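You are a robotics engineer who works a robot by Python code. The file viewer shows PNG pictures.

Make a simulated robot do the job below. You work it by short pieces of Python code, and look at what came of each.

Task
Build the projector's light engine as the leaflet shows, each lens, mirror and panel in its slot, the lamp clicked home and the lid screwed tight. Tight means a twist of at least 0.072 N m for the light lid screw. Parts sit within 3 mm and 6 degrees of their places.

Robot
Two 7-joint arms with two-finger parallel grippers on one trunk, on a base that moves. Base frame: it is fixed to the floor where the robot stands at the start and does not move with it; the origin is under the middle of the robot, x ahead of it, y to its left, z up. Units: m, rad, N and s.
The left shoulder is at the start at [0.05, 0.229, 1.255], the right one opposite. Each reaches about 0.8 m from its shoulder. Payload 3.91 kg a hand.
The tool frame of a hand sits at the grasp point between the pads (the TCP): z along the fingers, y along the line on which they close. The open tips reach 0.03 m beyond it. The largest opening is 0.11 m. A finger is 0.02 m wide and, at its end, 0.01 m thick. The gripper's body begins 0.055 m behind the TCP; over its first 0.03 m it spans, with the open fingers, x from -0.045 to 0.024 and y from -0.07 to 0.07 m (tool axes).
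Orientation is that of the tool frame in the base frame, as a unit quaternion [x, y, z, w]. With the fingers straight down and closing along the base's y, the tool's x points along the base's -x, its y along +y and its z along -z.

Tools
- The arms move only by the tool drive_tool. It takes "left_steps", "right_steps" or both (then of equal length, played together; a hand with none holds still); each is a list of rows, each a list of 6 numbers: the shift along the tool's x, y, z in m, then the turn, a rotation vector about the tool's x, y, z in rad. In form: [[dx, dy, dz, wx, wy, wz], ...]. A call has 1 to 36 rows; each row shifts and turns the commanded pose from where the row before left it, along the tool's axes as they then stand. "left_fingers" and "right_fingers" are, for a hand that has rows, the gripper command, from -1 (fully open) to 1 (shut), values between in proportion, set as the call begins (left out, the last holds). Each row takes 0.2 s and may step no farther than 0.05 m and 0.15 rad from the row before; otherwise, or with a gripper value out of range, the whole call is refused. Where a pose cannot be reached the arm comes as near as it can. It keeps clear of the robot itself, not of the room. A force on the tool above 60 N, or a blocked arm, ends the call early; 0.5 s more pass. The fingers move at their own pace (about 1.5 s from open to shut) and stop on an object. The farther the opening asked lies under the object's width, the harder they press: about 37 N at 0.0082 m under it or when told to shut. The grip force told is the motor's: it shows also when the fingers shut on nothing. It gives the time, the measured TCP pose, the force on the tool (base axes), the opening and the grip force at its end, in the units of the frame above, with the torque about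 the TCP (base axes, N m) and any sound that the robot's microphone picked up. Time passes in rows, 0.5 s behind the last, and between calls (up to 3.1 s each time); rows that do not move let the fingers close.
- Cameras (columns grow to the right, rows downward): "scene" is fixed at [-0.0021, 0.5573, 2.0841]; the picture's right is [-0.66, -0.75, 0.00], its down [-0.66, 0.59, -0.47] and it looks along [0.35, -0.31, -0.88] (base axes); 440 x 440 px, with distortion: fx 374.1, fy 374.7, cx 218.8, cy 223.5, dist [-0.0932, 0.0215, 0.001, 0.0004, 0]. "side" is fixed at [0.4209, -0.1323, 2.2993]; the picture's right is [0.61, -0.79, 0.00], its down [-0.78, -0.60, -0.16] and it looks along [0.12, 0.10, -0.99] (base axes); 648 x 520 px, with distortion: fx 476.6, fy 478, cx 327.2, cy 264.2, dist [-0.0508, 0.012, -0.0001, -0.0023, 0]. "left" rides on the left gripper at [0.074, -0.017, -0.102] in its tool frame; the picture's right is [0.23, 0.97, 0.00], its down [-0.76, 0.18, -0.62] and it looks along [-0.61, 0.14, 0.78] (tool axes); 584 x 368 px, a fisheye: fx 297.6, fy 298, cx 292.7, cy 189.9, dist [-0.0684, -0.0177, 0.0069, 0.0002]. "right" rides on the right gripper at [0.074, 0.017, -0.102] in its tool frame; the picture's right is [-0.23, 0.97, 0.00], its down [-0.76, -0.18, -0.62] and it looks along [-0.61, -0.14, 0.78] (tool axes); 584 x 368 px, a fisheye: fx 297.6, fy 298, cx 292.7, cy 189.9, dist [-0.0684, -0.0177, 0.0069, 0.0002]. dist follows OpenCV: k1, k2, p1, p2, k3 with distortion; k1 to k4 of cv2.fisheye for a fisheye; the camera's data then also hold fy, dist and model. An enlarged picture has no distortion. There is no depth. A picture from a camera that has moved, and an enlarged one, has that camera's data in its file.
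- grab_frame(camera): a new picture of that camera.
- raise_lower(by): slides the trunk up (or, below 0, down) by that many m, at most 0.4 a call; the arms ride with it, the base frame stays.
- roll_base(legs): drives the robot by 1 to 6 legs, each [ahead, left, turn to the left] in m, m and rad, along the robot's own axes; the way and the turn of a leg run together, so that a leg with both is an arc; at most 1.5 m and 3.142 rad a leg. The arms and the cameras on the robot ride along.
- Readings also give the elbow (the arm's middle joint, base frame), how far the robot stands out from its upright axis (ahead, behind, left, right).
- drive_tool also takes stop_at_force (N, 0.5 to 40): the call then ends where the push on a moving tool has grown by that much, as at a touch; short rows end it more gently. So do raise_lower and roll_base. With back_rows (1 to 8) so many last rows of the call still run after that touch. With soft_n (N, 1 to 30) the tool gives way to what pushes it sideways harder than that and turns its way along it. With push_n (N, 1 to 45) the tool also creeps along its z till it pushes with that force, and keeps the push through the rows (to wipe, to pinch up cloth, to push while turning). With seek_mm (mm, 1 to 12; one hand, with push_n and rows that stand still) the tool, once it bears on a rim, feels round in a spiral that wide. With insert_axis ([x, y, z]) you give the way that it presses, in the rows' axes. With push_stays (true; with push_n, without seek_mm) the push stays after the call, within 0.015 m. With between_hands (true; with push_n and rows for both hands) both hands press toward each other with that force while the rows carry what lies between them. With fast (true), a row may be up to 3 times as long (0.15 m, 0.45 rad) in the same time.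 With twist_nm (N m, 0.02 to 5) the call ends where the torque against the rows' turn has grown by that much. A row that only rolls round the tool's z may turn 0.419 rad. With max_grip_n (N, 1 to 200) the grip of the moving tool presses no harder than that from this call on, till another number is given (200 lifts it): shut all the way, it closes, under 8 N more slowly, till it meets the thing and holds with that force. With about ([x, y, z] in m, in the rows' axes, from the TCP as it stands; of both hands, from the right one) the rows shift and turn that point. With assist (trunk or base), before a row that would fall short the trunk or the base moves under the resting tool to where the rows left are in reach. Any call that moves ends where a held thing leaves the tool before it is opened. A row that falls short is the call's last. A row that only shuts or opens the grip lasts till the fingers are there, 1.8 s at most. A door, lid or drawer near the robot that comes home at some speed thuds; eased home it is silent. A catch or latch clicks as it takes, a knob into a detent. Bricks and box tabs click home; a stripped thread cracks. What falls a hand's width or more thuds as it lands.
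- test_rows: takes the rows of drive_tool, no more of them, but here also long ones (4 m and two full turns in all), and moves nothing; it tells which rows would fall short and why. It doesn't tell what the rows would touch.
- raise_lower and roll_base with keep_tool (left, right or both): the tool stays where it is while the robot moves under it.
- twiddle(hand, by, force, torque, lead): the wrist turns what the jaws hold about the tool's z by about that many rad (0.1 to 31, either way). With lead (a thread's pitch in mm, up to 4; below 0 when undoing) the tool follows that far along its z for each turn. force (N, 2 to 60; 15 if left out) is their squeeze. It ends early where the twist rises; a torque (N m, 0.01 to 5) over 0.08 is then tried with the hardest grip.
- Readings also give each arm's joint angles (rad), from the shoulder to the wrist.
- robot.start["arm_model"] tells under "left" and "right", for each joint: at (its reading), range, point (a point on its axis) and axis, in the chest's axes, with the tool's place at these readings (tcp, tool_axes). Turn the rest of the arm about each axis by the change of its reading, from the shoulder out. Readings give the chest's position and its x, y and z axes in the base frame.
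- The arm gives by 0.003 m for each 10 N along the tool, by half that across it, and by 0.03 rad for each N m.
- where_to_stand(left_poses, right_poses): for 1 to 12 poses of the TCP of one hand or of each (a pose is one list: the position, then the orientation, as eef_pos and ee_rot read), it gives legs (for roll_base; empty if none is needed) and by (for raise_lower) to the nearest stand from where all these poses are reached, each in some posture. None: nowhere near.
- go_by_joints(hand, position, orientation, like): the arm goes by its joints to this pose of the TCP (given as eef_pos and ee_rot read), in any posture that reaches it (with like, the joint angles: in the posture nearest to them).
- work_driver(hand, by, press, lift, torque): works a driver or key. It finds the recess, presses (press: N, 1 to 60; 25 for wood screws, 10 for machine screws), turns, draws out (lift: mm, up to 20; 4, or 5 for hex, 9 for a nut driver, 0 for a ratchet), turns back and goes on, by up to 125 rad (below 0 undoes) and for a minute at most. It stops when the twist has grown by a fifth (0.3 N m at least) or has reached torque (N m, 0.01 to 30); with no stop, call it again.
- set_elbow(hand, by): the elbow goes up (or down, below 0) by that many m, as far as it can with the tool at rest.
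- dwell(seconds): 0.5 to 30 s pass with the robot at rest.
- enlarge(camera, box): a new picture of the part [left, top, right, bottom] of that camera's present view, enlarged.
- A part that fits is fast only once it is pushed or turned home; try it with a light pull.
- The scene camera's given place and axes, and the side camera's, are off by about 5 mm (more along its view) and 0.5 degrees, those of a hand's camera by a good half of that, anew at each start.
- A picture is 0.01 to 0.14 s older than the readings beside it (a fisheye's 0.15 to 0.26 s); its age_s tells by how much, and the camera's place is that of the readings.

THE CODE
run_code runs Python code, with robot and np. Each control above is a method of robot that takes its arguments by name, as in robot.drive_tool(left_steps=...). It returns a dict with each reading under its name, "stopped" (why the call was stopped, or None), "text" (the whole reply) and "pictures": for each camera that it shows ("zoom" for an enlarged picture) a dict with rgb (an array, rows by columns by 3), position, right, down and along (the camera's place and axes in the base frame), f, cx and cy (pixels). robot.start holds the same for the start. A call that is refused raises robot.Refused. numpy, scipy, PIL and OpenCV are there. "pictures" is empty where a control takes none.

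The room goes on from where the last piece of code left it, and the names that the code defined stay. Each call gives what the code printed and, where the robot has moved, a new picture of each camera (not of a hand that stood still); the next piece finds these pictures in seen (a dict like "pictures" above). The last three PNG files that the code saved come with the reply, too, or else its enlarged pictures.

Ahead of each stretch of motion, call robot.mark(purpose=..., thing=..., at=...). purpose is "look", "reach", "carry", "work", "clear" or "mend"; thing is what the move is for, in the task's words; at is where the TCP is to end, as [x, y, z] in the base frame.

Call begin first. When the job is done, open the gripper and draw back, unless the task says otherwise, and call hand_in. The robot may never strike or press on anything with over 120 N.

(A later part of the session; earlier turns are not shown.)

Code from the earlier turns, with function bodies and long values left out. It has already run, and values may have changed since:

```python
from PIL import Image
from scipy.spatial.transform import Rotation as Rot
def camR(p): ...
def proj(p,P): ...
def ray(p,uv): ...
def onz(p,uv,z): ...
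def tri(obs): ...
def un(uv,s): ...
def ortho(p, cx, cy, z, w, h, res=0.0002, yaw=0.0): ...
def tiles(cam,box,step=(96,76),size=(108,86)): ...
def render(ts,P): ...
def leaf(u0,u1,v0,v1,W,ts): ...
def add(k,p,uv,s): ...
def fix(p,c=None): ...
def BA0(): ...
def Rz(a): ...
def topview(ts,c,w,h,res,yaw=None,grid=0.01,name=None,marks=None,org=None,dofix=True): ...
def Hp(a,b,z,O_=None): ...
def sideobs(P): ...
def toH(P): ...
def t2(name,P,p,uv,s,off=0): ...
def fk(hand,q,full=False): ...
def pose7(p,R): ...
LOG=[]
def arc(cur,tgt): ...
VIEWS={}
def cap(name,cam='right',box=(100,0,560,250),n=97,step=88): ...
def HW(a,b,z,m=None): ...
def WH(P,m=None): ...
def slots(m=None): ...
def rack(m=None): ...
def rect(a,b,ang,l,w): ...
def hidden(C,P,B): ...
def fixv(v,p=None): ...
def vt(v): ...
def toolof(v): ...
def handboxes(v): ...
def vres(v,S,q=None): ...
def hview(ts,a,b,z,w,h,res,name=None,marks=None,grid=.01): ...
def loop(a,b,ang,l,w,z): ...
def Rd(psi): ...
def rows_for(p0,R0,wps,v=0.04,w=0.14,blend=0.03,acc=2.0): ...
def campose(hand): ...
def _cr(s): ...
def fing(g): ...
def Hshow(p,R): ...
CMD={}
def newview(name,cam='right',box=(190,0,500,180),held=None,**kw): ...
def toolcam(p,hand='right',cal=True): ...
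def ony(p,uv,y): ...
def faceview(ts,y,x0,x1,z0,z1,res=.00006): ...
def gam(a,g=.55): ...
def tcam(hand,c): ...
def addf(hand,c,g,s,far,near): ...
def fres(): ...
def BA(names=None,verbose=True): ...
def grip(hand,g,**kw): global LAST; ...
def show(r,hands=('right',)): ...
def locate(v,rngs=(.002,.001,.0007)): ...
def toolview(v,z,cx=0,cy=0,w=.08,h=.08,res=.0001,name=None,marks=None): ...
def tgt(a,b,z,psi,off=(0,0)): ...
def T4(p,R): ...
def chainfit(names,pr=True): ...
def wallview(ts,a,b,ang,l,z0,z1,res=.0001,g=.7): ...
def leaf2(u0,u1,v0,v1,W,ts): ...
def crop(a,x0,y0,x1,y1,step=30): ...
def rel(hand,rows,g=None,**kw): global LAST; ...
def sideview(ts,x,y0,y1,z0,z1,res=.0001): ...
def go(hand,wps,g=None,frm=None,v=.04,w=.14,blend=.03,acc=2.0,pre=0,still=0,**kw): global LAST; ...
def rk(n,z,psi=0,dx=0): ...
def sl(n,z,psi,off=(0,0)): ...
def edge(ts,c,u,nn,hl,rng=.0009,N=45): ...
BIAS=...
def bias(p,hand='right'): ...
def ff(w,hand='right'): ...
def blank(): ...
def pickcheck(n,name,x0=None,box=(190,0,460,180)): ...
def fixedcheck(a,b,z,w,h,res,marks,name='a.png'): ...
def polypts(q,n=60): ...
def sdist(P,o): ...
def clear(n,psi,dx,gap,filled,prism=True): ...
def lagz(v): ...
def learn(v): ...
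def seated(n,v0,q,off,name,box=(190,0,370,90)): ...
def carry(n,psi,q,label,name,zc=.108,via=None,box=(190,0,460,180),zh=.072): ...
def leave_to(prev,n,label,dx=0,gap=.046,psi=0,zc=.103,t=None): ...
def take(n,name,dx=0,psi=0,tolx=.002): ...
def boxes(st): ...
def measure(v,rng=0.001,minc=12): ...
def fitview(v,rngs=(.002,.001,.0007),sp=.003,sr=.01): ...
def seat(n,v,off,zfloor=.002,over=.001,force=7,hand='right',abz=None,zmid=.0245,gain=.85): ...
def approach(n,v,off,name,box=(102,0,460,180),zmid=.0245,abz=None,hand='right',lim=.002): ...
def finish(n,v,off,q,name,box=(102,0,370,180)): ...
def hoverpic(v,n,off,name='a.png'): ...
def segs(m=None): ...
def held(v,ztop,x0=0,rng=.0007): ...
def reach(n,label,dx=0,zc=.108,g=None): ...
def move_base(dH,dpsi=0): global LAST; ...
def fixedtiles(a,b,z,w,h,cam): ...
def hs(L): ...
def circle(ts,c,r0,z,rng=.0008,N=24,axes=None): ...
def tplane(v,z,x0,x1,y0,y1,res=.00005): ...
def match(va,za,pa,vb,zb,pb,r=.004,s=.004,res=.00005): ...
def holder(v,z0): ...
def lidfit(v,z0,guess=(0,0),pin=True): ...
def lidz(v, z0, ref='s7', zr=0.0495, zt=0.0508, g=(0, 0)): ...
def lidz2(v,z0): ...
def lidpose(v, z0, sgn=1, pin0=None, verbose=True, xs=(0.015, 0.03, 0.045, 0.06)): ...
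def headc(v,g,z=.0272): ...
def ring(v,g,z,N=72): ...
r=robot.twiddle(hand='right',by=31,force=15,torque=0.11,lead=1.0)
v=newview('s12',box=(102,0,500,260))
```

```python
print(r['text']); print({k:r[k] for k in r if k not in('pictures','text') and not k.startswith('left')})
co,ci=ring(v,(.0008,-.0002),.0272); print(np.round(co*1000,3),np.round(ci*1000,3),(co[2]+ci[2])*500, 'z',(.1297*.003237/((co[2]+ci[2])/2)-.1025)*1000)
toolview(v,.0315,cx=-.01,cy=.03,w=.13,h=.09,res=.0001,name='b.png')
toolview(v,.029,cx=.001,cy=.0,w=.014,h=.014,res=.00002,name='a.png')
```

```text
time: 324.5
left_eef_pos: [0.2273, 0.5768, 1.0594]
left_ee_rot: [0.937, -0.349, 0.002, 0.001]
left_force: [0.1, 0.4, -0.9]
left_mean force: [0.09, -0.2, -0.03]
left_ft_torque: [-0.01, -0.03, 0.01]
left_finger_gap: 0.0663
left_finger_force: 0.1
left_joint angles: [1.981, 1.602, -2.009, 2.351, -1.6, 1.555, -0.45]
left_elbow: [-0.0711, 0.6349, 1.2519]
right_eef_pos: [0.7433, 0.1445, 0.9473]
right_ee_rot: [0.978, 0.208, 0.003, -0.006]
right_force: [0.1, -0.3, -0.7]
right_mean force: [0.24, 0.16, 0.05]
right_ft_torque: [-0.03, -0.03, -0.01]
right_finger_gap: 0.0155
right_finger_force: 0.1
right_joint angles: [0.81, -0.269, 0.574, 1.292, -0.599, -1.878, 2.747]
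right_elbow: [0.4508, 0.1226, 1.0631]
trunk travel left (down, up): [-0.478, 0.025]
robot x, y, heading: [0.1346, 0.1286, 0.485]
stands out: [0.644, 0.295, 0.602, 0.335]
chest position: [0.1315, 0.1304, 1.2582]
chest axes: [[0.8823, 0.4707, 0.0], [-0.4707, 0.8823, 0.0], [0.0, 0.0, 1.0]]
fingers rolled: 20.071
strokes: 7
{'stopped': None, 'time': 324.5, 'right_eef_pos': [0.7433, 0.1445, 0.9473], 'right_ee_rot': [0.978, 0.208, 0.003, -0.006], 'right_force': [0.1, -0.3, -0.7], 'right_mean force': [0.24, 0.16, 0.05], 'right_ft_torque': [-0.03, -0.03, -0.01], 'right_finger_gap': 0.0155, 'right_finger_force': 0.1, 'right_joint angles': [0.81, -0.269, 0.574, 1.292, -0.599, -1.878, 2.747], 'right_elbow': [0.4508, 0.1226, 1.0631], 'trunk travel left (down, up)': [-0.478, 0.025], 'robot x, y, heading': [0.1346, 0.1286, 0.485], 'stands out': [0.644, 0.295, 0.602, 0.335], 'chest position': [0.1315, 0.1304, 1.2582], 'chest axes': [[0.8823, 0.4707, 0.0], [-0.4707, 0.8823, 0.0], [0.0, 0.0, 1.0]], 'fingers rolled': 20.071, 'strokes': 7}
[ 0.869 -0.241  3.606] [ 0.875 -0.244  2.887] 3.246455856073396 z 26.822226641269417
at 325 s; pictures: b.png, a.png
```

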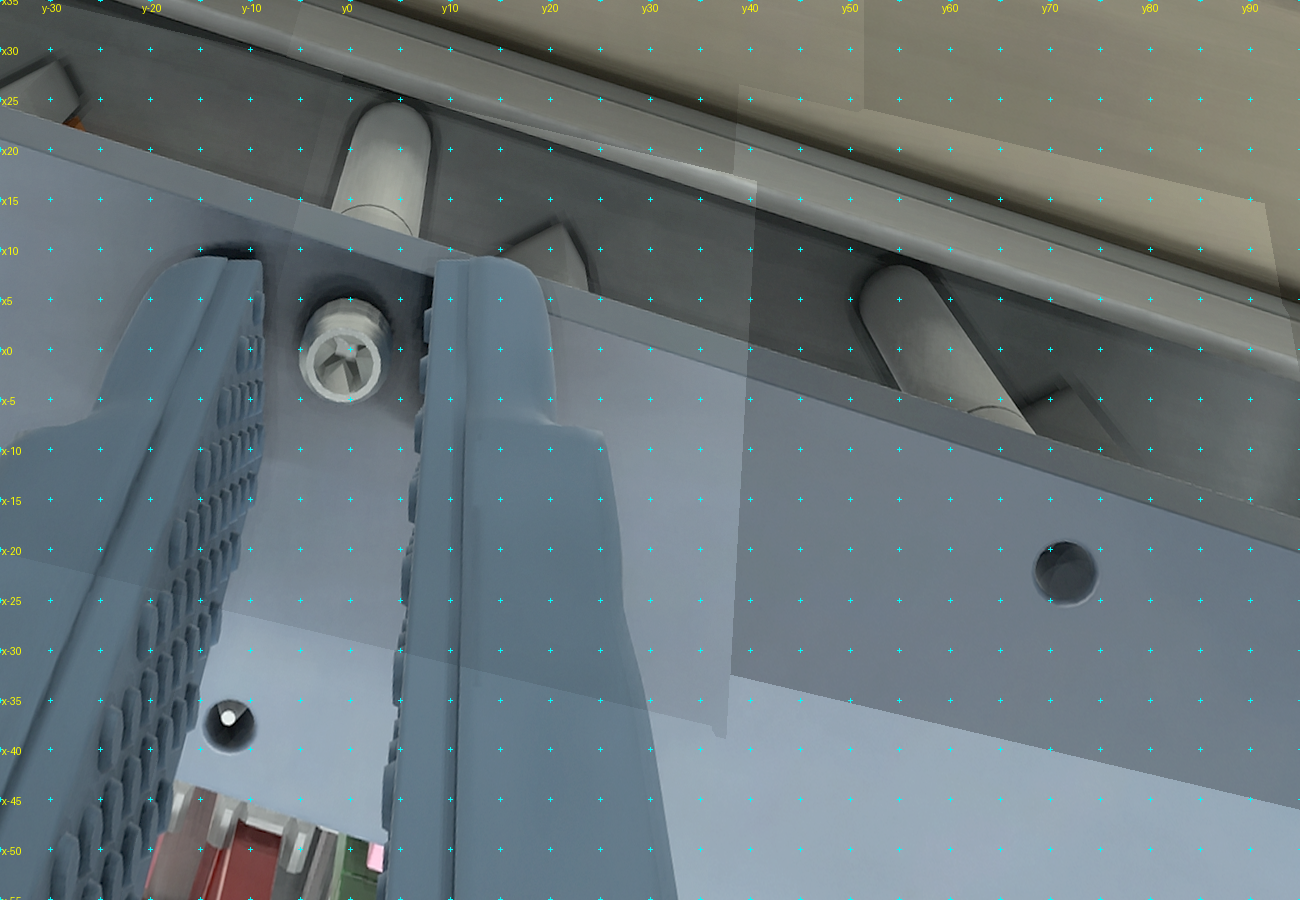

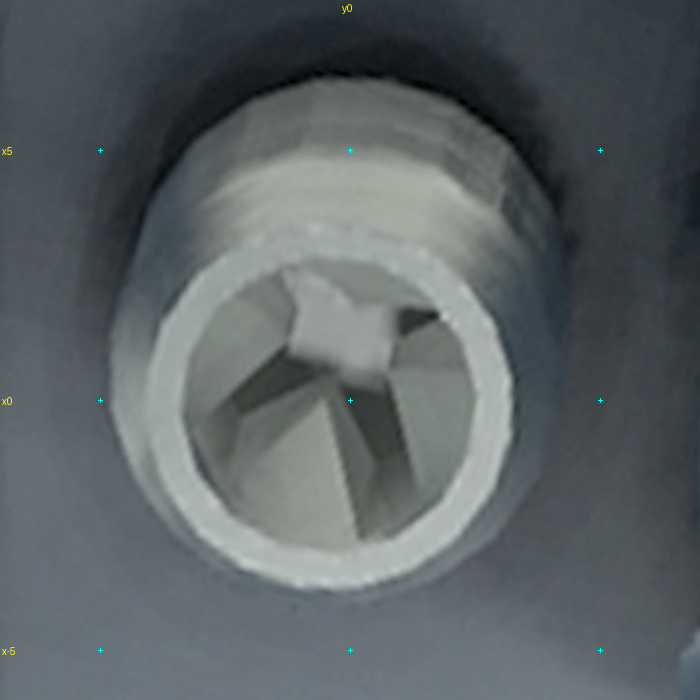

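```python
rows=[[0,0,0,0,0,-a] for a in (.15,.3,.4,.4,.4,.4,.3,.15)]
print(robot.test_rows(right_steps=rows+[[0,0,0,0,0,.4]]*3)['text'])
r=rel('right',rows+[[0]*6]*2)
v=newview('s13',box=(190,0,460,260))
print(Hshow(*campose('right')))
toolview(v,.0272,cx=.003,cy=.0,w=.03,h=.03,res=.00004,name='a.png')
```

```text
every row is in reach
t 326.6 stop: None right eefH [98.2 37.5 87.2] F [0.0, -0.6, 0.4] T [0.01, 0.02, 0.01] gap 0.0155 0.1 q [ 0.7   0.07  0.07  1.28  0.02 -1.98  0.62]
H mm [98.5  36.75 86.82] psi -18.82 tilt(b,a) 0.03 0.57
at 327 s; pictures: scene, right, side, a.png
```

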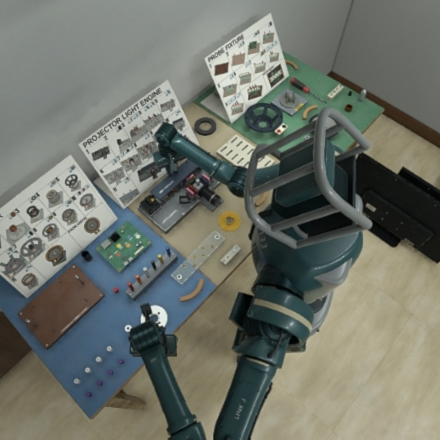

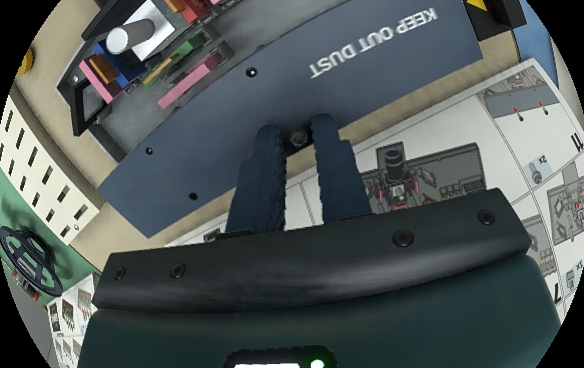

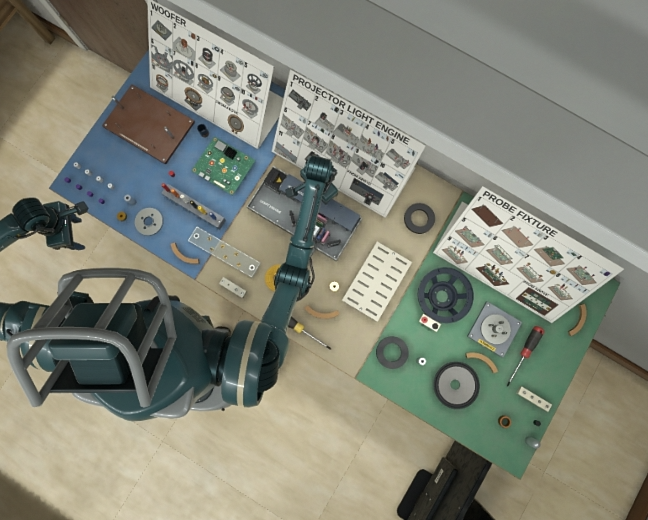

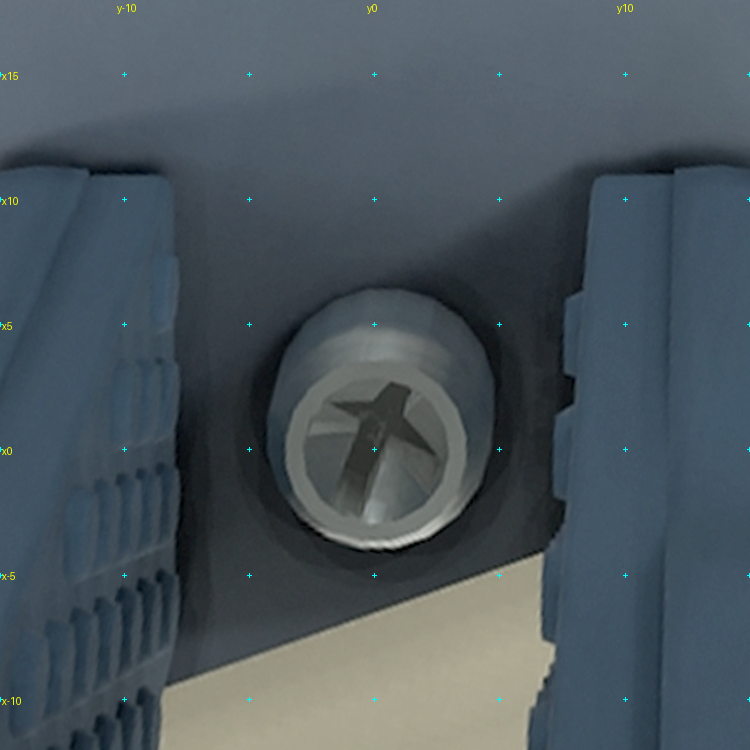

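```python
co,ci=ring(v,(0,.0001),.0272); print('head z',(.1297*.003237/((co[2]+ci[2])/2)-.1025)*1000)
r=grip('right',1,max_grip_n=200); print(Hshow(*campose('right')))
v0=newview('s14',box=(250,90,340,180))
r=rel('right',[[0,0,0,0,0,.03]]*30,twist_nm=0.11); print(Hshow(*campose('right')))
v1=newview('s15',box=(250,90,340,180))
Image.fromarray(np.hstack([np.array(toolview(x,.027,cx=.001,cy=.0,w=.014,h=.014,res=.000025)) for x in (v0,v1)])).save('a.png')
```

```text
head z 26.260569706637856
t 327.2 stop: None right eefH [98.1 37.3 87.2] F [-0.3, -1.0, -0.5] T [0.0, -0.02, -0.04] gap 0.0077 37.0 q [ 0.7   0.07  0.07  1.28  0.02 -1.98  0.62]
H mm [98.41 36.55 86.78] psi -18.88 tilt(b,a) 0.04 0.60
t 333.9 stop: None right eefH [98.1 37.3 87.1] F [-2.4, 0.3, -2.1] T [0.07, -0.03, -0.01] gap 0.0072 37.6 q [ 0.72 -0.07  0.26  1.29 -0.23 -1.97  1.37]
H mm [98.   35.44 86.87] psi -70.62 tilt(b,a) -0.36 0.72
at 334 s; pictures: scene, right, side, a.png
```

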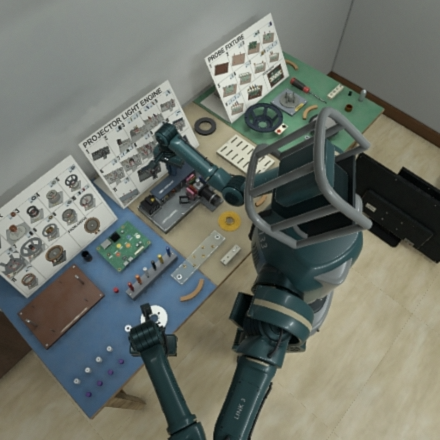

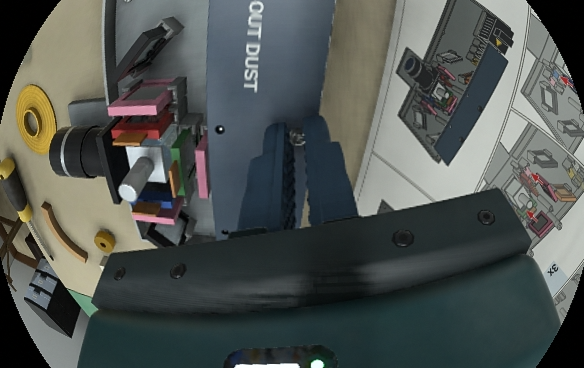

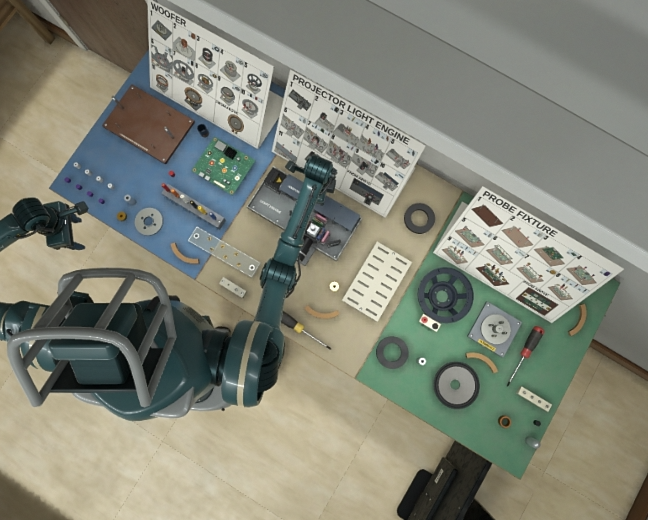

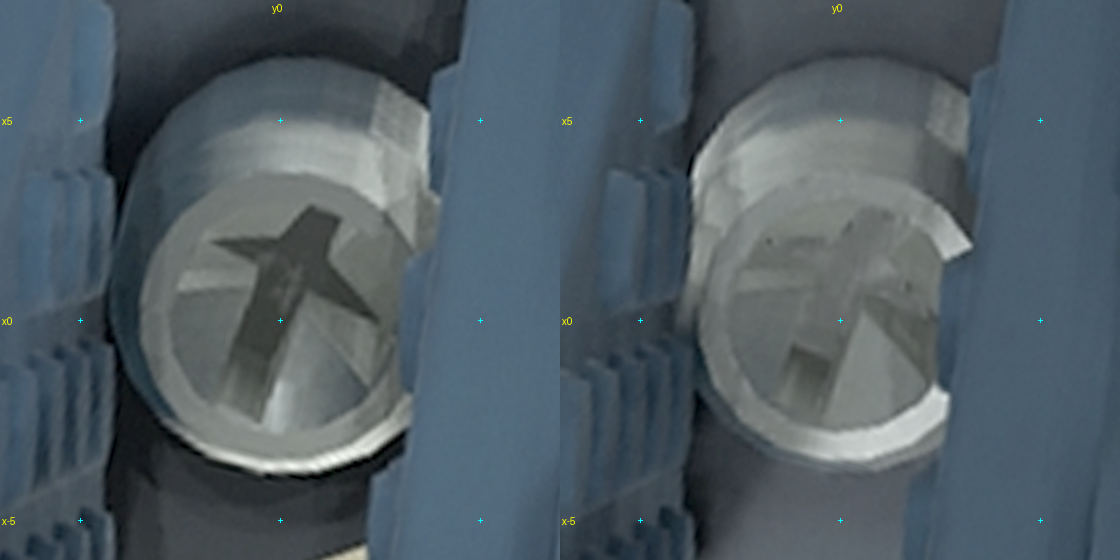

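```python
v=VIEWS['s13']; ts=[toolcam(t,'right') for t in v['tiles']]
toolview(v,.031,cx=.02,cy=-.02,w=.08,h=.08,res=.00008,name='a.png')
v=VIEWS['s12']; ts=[toolcam(t,'right') for t in v['tiles']]
c1=circle(ts,(-.0376,-.012),.0026,.0315,rng=.0005,N=48); c2=circle(ts,(-.0223,.0715),.0032,.0315,rng=.0005,N=48); print(c1*1000,c2*1000,np.linalg.norm(c1[:2]-c2[:2])*1000)
```

```text
[-37.6    -12.0611   2.6437] [-22.3019  71.5306   3.1548] 84.97992030912921
at 334 s; pictures: a.png
```

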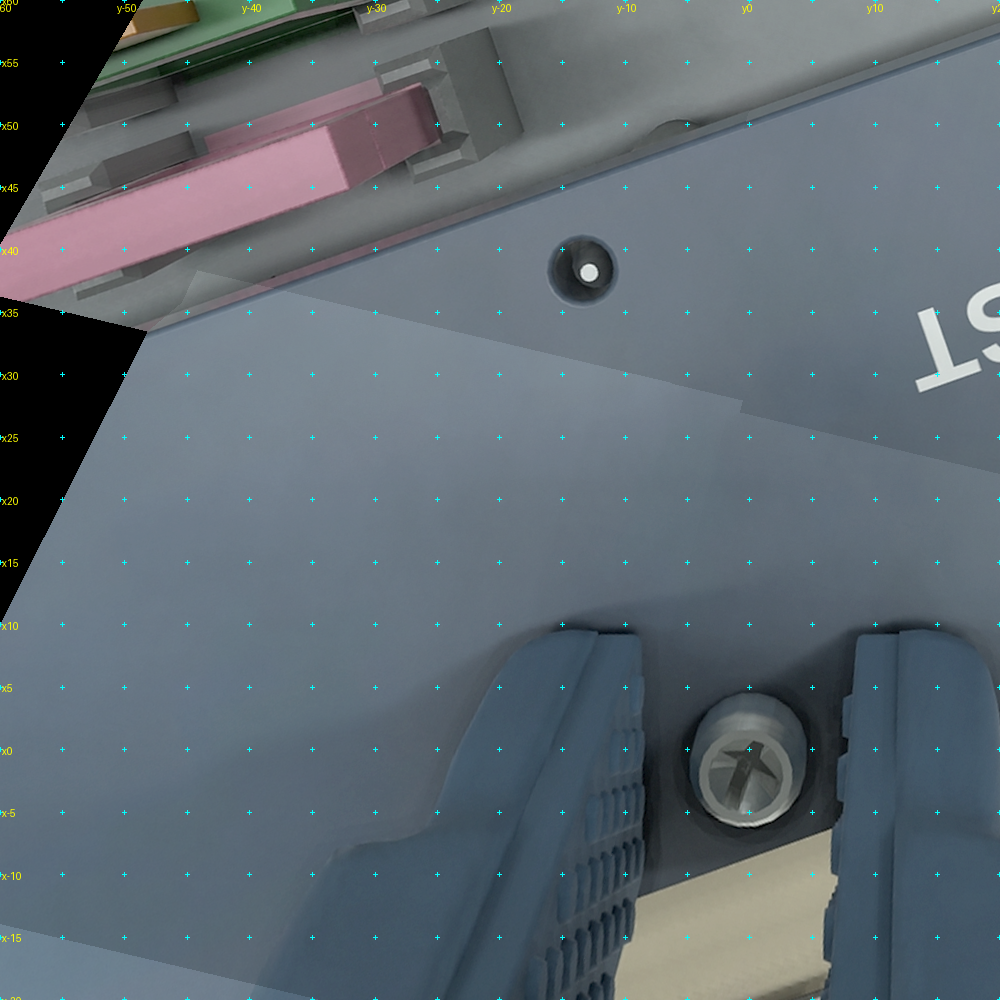

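```python
r=robot.twiddle(hand='right',by=12,force=25,torque=0.11,lead=0.5); LAST=r; CMD['right']=None; show(r)
v=newview('s16',box=(102,0,500,260))
print(Hshow(*campose('right')))
def headz(v,g=(.0005,0)):
    ts=[toolcam(t,v['cam']) for t in v['tiles']]
    best=None
    for dx in (-.001,-.0005,0,.0005,.001):
        for dy in (-.0005,0,.0005):
            try:
                co,ci=ring(v,(g[0]+dx,g[1]+dy),.0272,N=24); e=abs(co[2]/ci[2]-1.25)+np.linalg.norm(co[:2]-ci[:2])*1000
                if best is None or e<best[0]: best=(e,co)
            except Exception: pass
    co,ci=ring(v,best[1][:2],.0272); k=.003237/((co[2]+ci[2])/2); z=.1297*k-.1025
    c=np.array([.0698,.0143])+(co[:2]-[.0698,.0143])*k
    print('head at',np.round(c*1000,2),'z',round(z*1000,2),'q',round(best[0],3)); return np.r_[c,z]
headz(v)
toolview(v,.0272,cx=.003,cy=.0,w=.03,h=.03,res=.00004,name='a.png')
```

```text
t 366.8 stop: the twist at the wrist rose to the torque asked for right eefH [99.  36.6 86.1] F [1.1, 0.4, -0.6] T [-0.03, 0.02, 0.0] gap 0.0144 0.0 q [ 0.75  0.38 -0.39  1.28  0.57 -1.88  0.52]
    fingers rolled: 4.782 | strokes: 5 | stopped: the twist at the wrist rose to the torque asked for
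H mm [98.99 36.38 85.86] psi 5.93 tilt(b,a) 0.01 0.50
head at [0.45 0.12] z 26.73 q 0.045
at 367 s; pictures: scene, right, side, a.png
```

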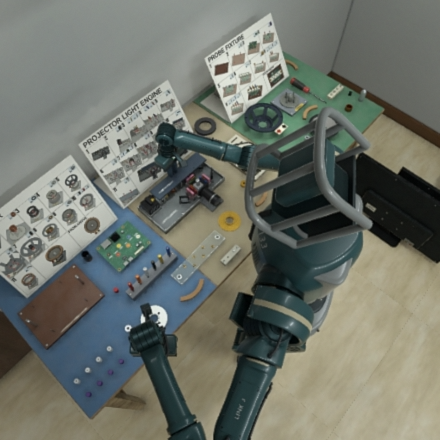

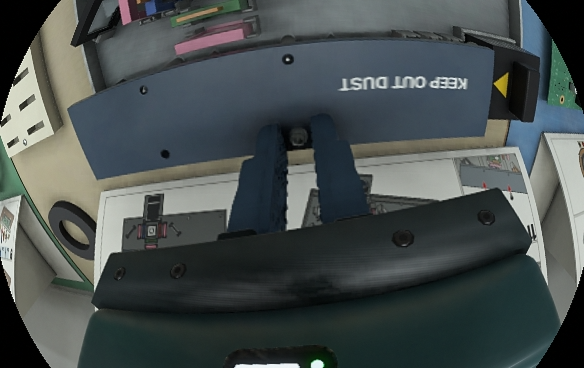

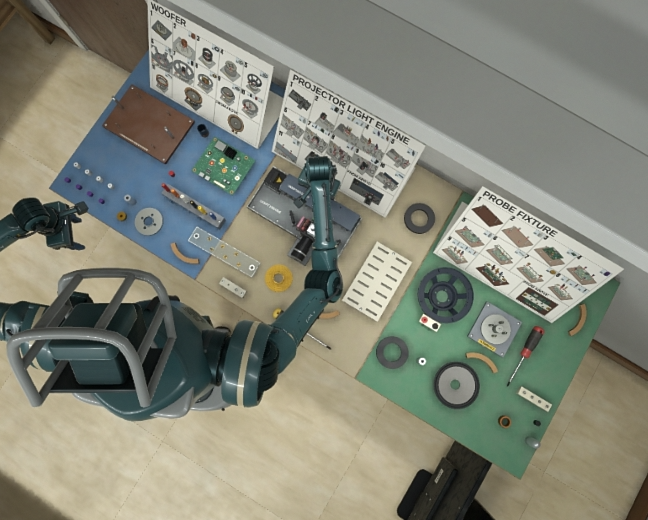

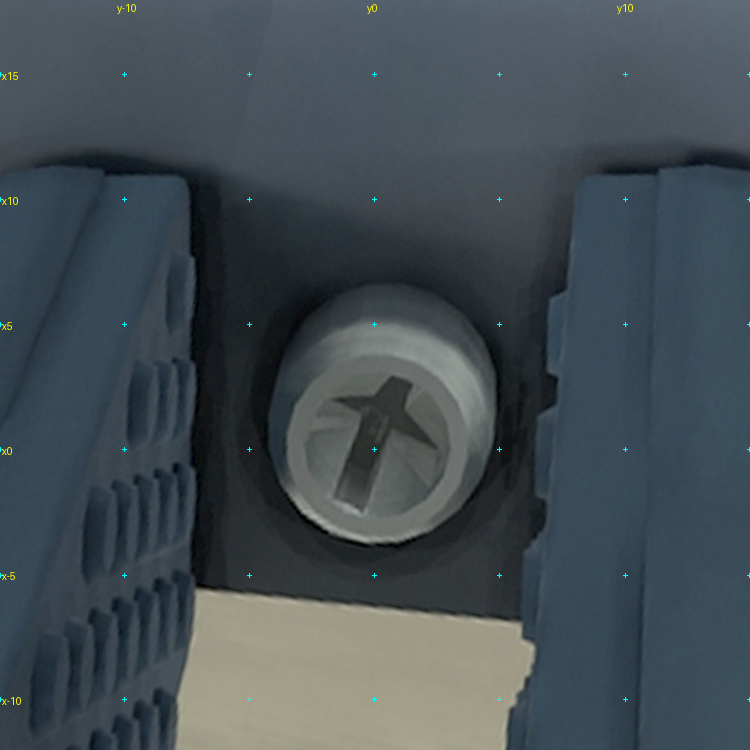

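```python
def rearedge(v,p0,p1,z=.0272):
    ts=[toolcam(t,v['cam']) for t in v['tiles']]; p0=np.array([*p0,z]); p1=np.array([*p1,z]); u=(p1-p0)/np.linalg.norm(p1-p0); n=np.array([u[1],-u[0],0]); pts=[]
    for f in np.linspace(0,1,7):
        c=p0+(p1-p0)*f; pts.append(c+n*edge(ts,c,u,n,.0007,.0008)[0])
    pts=np.array(pts); return np.polyfit(pts[:,1],pts[:,0],1)
def gapcalc(v,p0,p1,d=.009):
    h=headz(v); l=rearedge(v,p0,p1); C=np.array([.0698,.0143]); n=np.array([1,-l[0]])/np.hypot(1,l[0])
    dC=n@(C-[l[1],0]); dh=n@(C-h[:2]); z=.1297*(dh+d)/dC-.1025
    print('  edge',np.round(l*[1,1000],3),'lid z',round(z*1000,2),'head top above lid',round((z-h[2])*1000,2))
gapcalc(VIEWS['s13'],(-.0088,-.0062),(-.0047,.0052)); gapcalc(VIEWS['s16'],(-.0056,-.0058),(-.0067,.0045))
v=VIEWS['s16']; ts=[toolcam(t,'right') for t in v['tiles']]
toolview(v,.031,cx=.015,cy=-.03,w=.11,h=.07,res=.00008,name='a.png')
```

```text
head at [0.49 0.12] z 26.27 q 0.008
  edge [ 0.358 -6.49 ] lid z 31.99 head top above lid 5.72
head at [0.45 0.12] z 26.73 q 0.045
  edge [-0.103 -6.288] lid z 31.04 head top above lid 4.31
at 367 s; pictures: a.png
```

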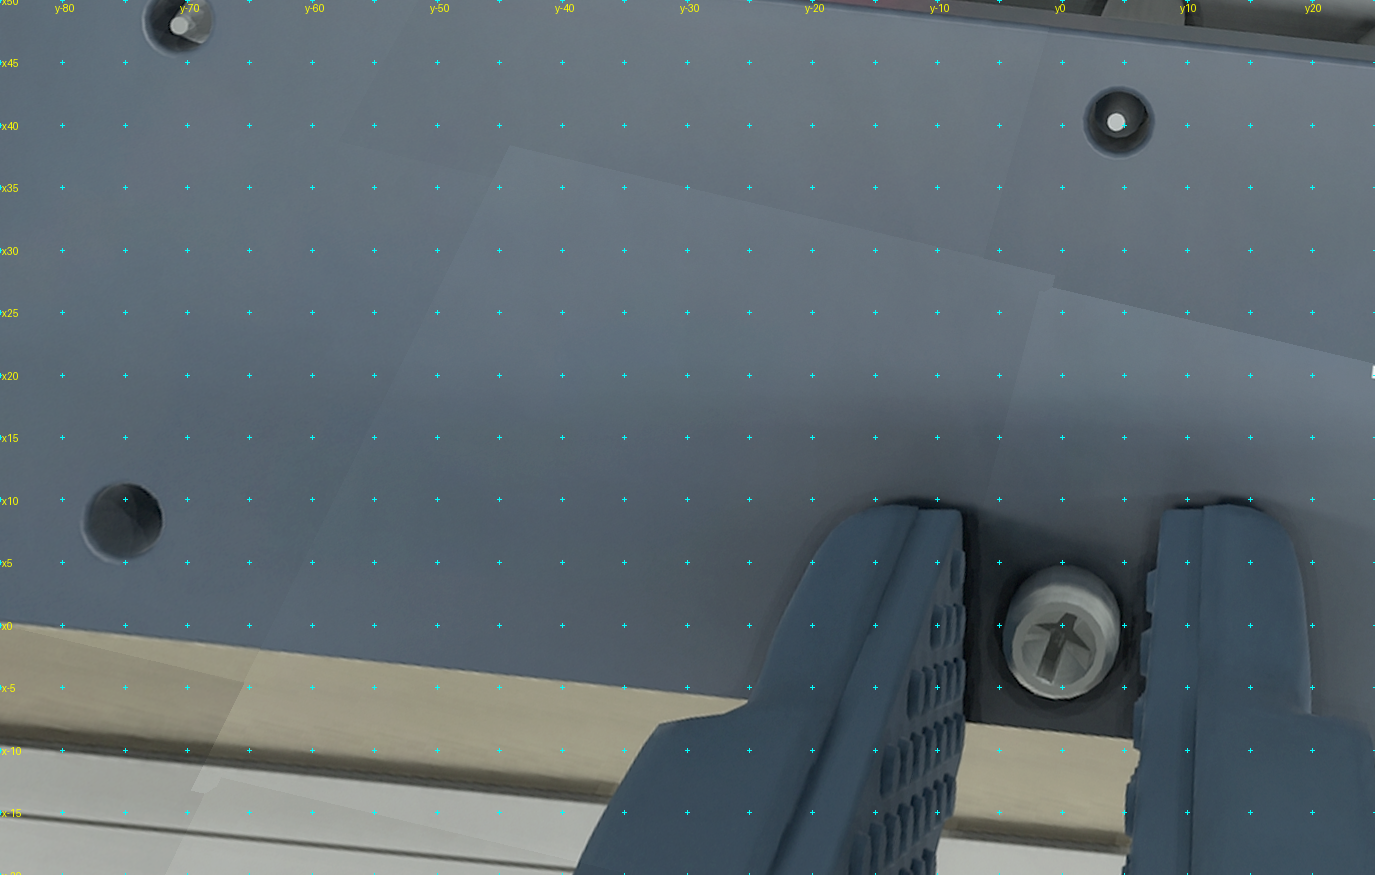

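```python
r=grip('right',1,max_grip_n=200); a0=Hshow(*campose('right')); print(a0)
v0=newview('s17',box=(250,90,340,180))
r=rel('right',[[0,0,0,0,0,.012]]*20,twist_nm=0.10); print(Hshow(*campose('right')))
T=[r['right_ft_torque'][2]]
for i in range(2):
    r=robot.dwell(seconds=.5); LAST=r; T.append(r['right_ft_torque'][2]); print(r['right_mean force'],r['right_ft_torque'])
v1=newview('s18',box=(250,90,340,180))
Image.fromarray(np.hstack([np.array(toolview(x,.027,cx=.001,cy=.0,w=.014,h=.014,res=.000025)) for x in (v0,v1)])).save('a.png')
```

```text
t 367.4 stop: None right eefH [99.  36.7 86.2] F [0.0, -0.9, 0.0] T [0.01, -0.06, 0.01] gap 0.0074 37.4 q [ 0.75  0.38 -0.39  1.28  0.57 -1.89  0.52]
H mm [98.95 36.46 85.9 ] psi 5.89 tilt(b,a) -0.02 0.46
t 368.5 stop: stopped in row 3 (right hand): the torque grew by the amount asked; the commanded pose is now the measured one right eefH [98.9 36.8 86.2] F [0.8, 0.9, -0.6] T [-0.02, 0.02, 0.04] gap 0.0073 36.8 q [ 0.75  0.38 -0.38  1.28  0.57 -1.89  0.54]
    stopped in row 3 (right hand): the torque grew by the amount asked; the commanded pose is now the measured one
H mm [99.18 36.81 85.35] psi 4.82 tilt(b,a) 0.08 0.52
[0.07, 0.2, -0.03] [-0.06, 0.02, 0.02]
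[-0.14, -0.03, 0.18] [-0.02, -0.04, 0.03]
at 369 s; pictures: scene, right, side, a.png
```

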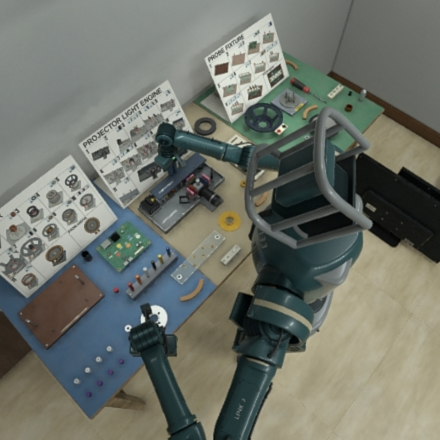

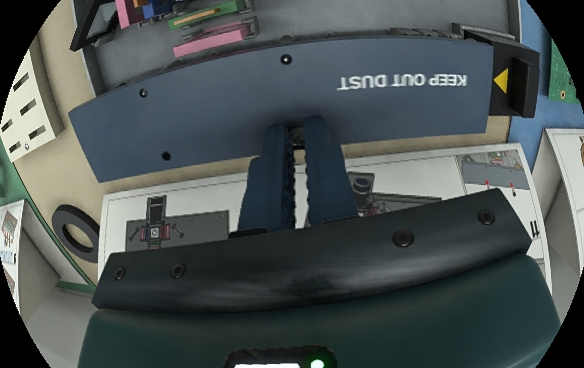

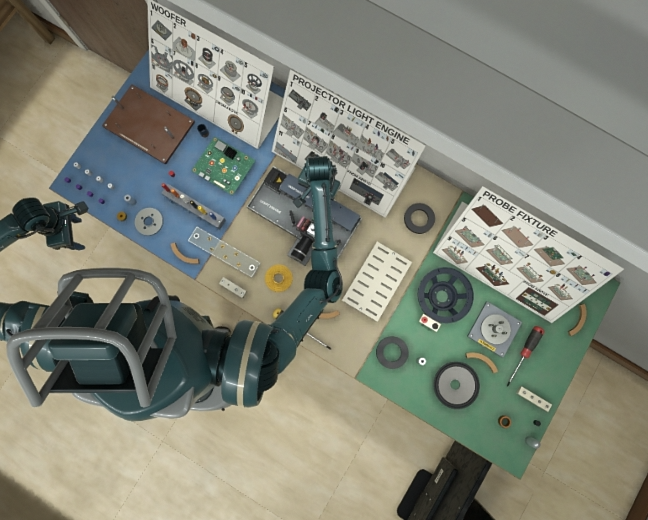

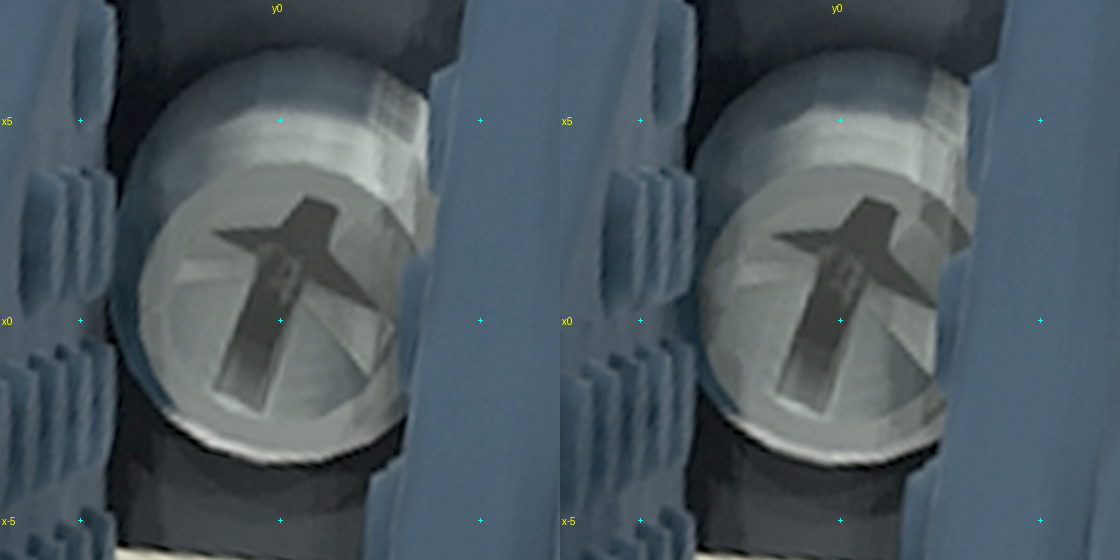

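```python
qs=np.array([x['right_ee_rot'] for x in LOG[-1:]]+[LAST['right_ee_rot']]); print(qs)
Rm=Rot.concatenate([Rot.from_quat(q) for q in qs]+[Rot.from_matrix(campose('right')[1]),Rot.from_matrix(toolof(v1)[1])]).mean().as_matrix()
pm=HW(.0979,.03715,.059)-Rm@np.array([.00045,.00012,.0267]); pm=(2*pm+np.array(LAST['right_eef_pos'])+campose('right')[0])/4
print(Hshow(pm,Rm)); CMD['right']=(pm,Rm); BIAS['right']=[]
t=tgt(-.2730,.1045,.052,90)
wps=[(pm+[0,0,.04],Rm),(HW(-.262,.103,.115),t[1]),t]
print(robot.test_rows(right_steps=rows_for(pm,Rm,wps,v=.042,w=.14,blend=.03,acc=2.5))['text'])
robot.mark(purpose='clear',thing='lid screw',at=[float(x) for x in pm+[0,0,.04]])
r=grip('right',fing(.019),max_grip_n=20)
robot.mark(purpose='reach',thing='second lid screw',at=[float(x) for x in HW(-.2735,.105,.0425)])
r=go('right',wps,v=.042,w=.14,blend=.03,acc=2.5,still=2)
v=newview('t1',box=(190,0,500,200))
print(Hshow(*campose('right')))
toolview(v,.036,cx=.0,cy=0,w=.05,h=.05,res=.00006,name='a.png')
```

```text
[[-0.096  0.995  0.004 -0.001]
 [-0.096  0.995  0.004 -0.001]]
H mm [98.72 36.81 85.75] psi 4.78 tilt(b,a) 0.10 0.49
every row is in reach
t 370.0 stop: None right eefH [98.9 36.7 86.2] F [0.2, -0.5, 0.3] T [0.0, 0.01, -0.02] gap 0.0193 0.0 q [ 0.75  0.38 -0.38  1.28  0.57 -1.89  0.54]
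t 373.7 stop: None right eefH [-273.2  104.4   52. ] F [0.6, -0.3, -0.6] T [0.03, 0.0, 0.02] gap 0.0193 0.1 q [ 0.87  0.55 -1.59  2.32  0.86 -1.69  0.53]
    18 rows; aim H mm [-273.   104.5   52. ] psi 90.00
H mm [-273.89  103.37   50.34] psi 90.33 tilt(b,a) -0.30 -0.15
at 374 s; pictures: scene, right, side, a.png
```

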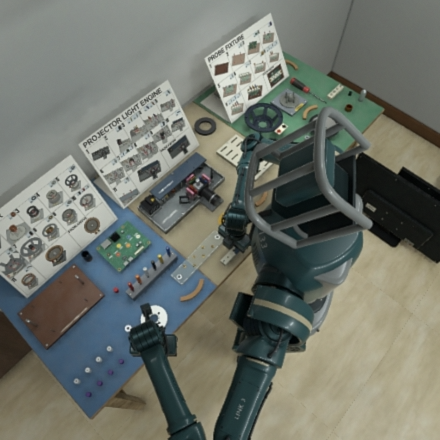

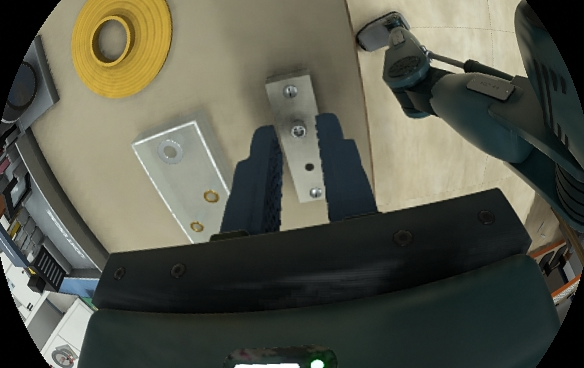

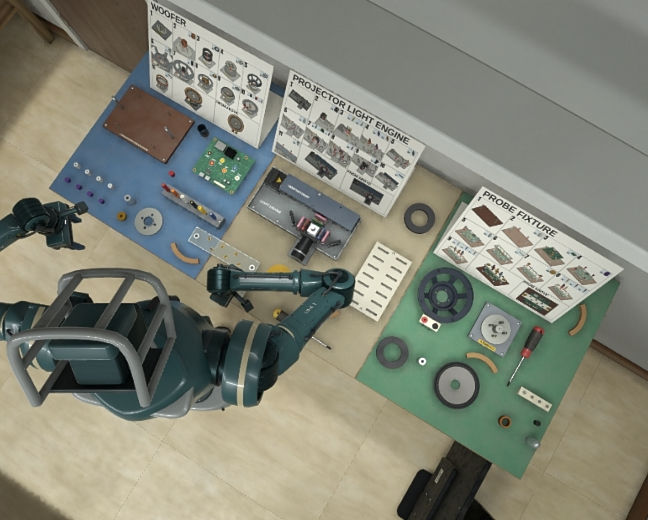

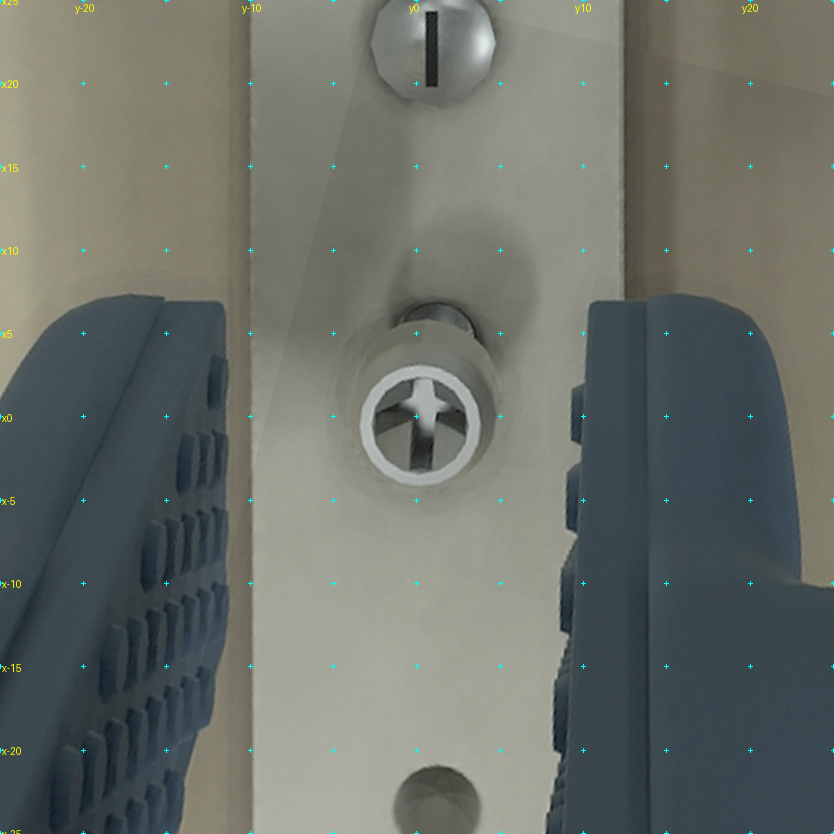

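```python
def headz(v,g=(0,0),z0=.0272,span=(-.001,-.0005,0,.0005,.001)):
    best=None
    for dx in span:
        for dy in span:
            try:
                co,ci=ring(v,(g[0]+dx,g[1]+dy),z0,N=24); e=abs(co[2]/ci[2]-1.25)+np.linalg.norm(co[:2]-ci[:2])*1000
                if best is None or e<best[0]: best=(e,co)
            except Exception: pass
    co,ci=ring(v,best[1][:2],z0); k=.003237/((co[2]+ci[2])/2); z=(z0+.1025)*k-.1025
    c=np.array([.0698,.0143])+(co[:2]-[.0698,.0143])*k
    print('head at',np.round(c*1000,2),'z',round(z*1000,2),'q',round(best[0],3)); return np.r_[c,z]
h=headz(v,(-.0005,.0002),.036)
assert .033<h[2]<.039
pc,Rc=CMD['right']
go('right',[(pc+Rc@np.array([h[0],h[1],h[2]-.0268+.0006]),Rc)],v=.004,acc=1,still=2,g=fing(.016))
v=newview('t2',box=(250,90,340,180)); h=headz(v)
toolview(v,.0272,cx=0.002,cy=0,w=.03,h=.03,res=.00005,name='a.png')
```

```text
head at [-0.54  0.18] z 36.08 q 0.002
t 375.0 stop: None right eefH [-274.5  103.5   42.1] F [-0.2, -0.2, 0.4] T [0.02, -0.01, -0.03] gap 0.0161 0.0 q [ 0.85  0.55 -1.61  2.3   0.84 -1.67  0.52]
    6 rows; aim H mm [-273.18  105.04   42.12] psi 90.00
head at [-0.28 -0.37] z 26.78 q 0.007
at 375 s; pictures: scene, right, side, a.png
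```

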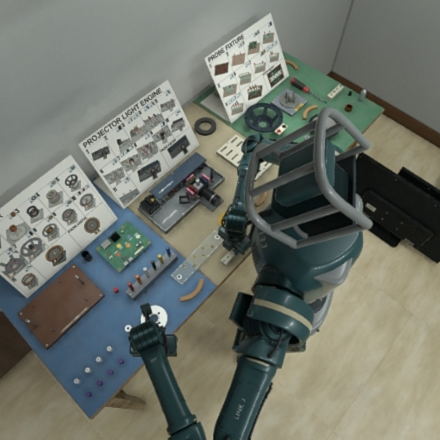

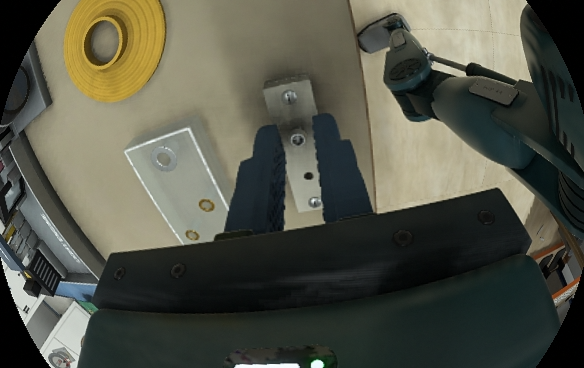

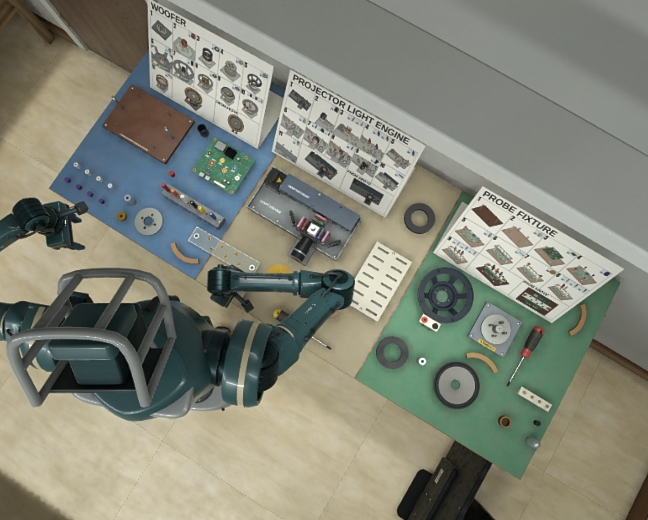

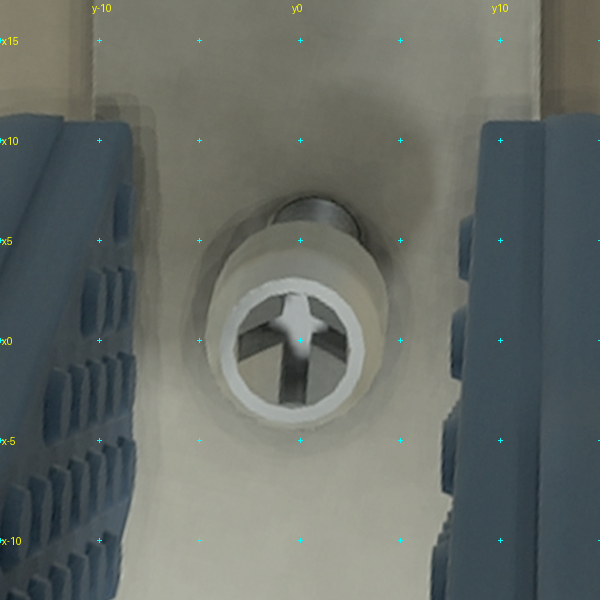

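```python
r=grip('right',1,max_grip_n=20)
assert .006<r['right_finger_gap']<.0095
pc,Rc=CMD['right']
robot.mark(purpose='carry',thing='second lid screw',at=[float(x) for x in HW(.0979,-.03805,.0905)])
r=go('right',[(pc+[0,0,.014],Rc)],v=.006,acc=1.2,stop_at_force=10)
assert not r['stopped'] and .006<r['right_finger_gap']<.0095
pc,Rc=CMD['right']; t=tgt(.0979,-.03805,.108,90)
r=go('right',[(pc+[0,0,.02],Rc),(HW(-.19,.075,.132),Rc),(HW(.088,-.034,.134),Rc),t],v=.042,blend=.025,acc=2.5,still=2)
v=newview('t3',box=(190,0,460,200))
print(Hshow(*campose('right')))
toolview(v,.053,cx=.005,cy=.02,w=.07,h=.045,res=.00005,name='a.png')
toolview(v,.0272,cx=0.002,cy=0,w=.025,h=.025,res=.00004,name='b.png')
```

```text
t 375.8 stop: None right eefH [-274.6  103.5   42.2] F [0.0, 0.6, -0.4] T [0.0, 0.03, 0.02] gap 0.0083 19.4 q [ 0.85  0.55 -1.61  2.3   0.84 -1.67  0.52]
t 377.0 stop: None right eefH [-271.7  103.8   56.7] F [-0.3, 0.2, 0.1] T [-0.01, -0.05, 0.0] gap 0.0082 18.9 q [ 0.87  0.55 -1.58  2.33  0.87 -1.7   0.54]
    4 rows; aim H mm [-273.18  105.04   56.12] psi 90.00
t 380.2 stop: None right eefH [ 99.1 -37.7 107. ] F [0.9, -0.6, -0.4] T [0.02, 0.03, 0.02] gap 0.0082 18.4 q [ 1.14  0.9  -1.23  1.4   1.31 -1.52 -0.74]
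    16 rows; aim H mm [ 97.9  -38.05 108.  ] psi 90.00
H mm [ 98.66 -38.53 107.79] psi 90.44 tilt(b,a) -0.12 -0.15
at 380 s; pictures: scene, right, side, a.png, b.png
```

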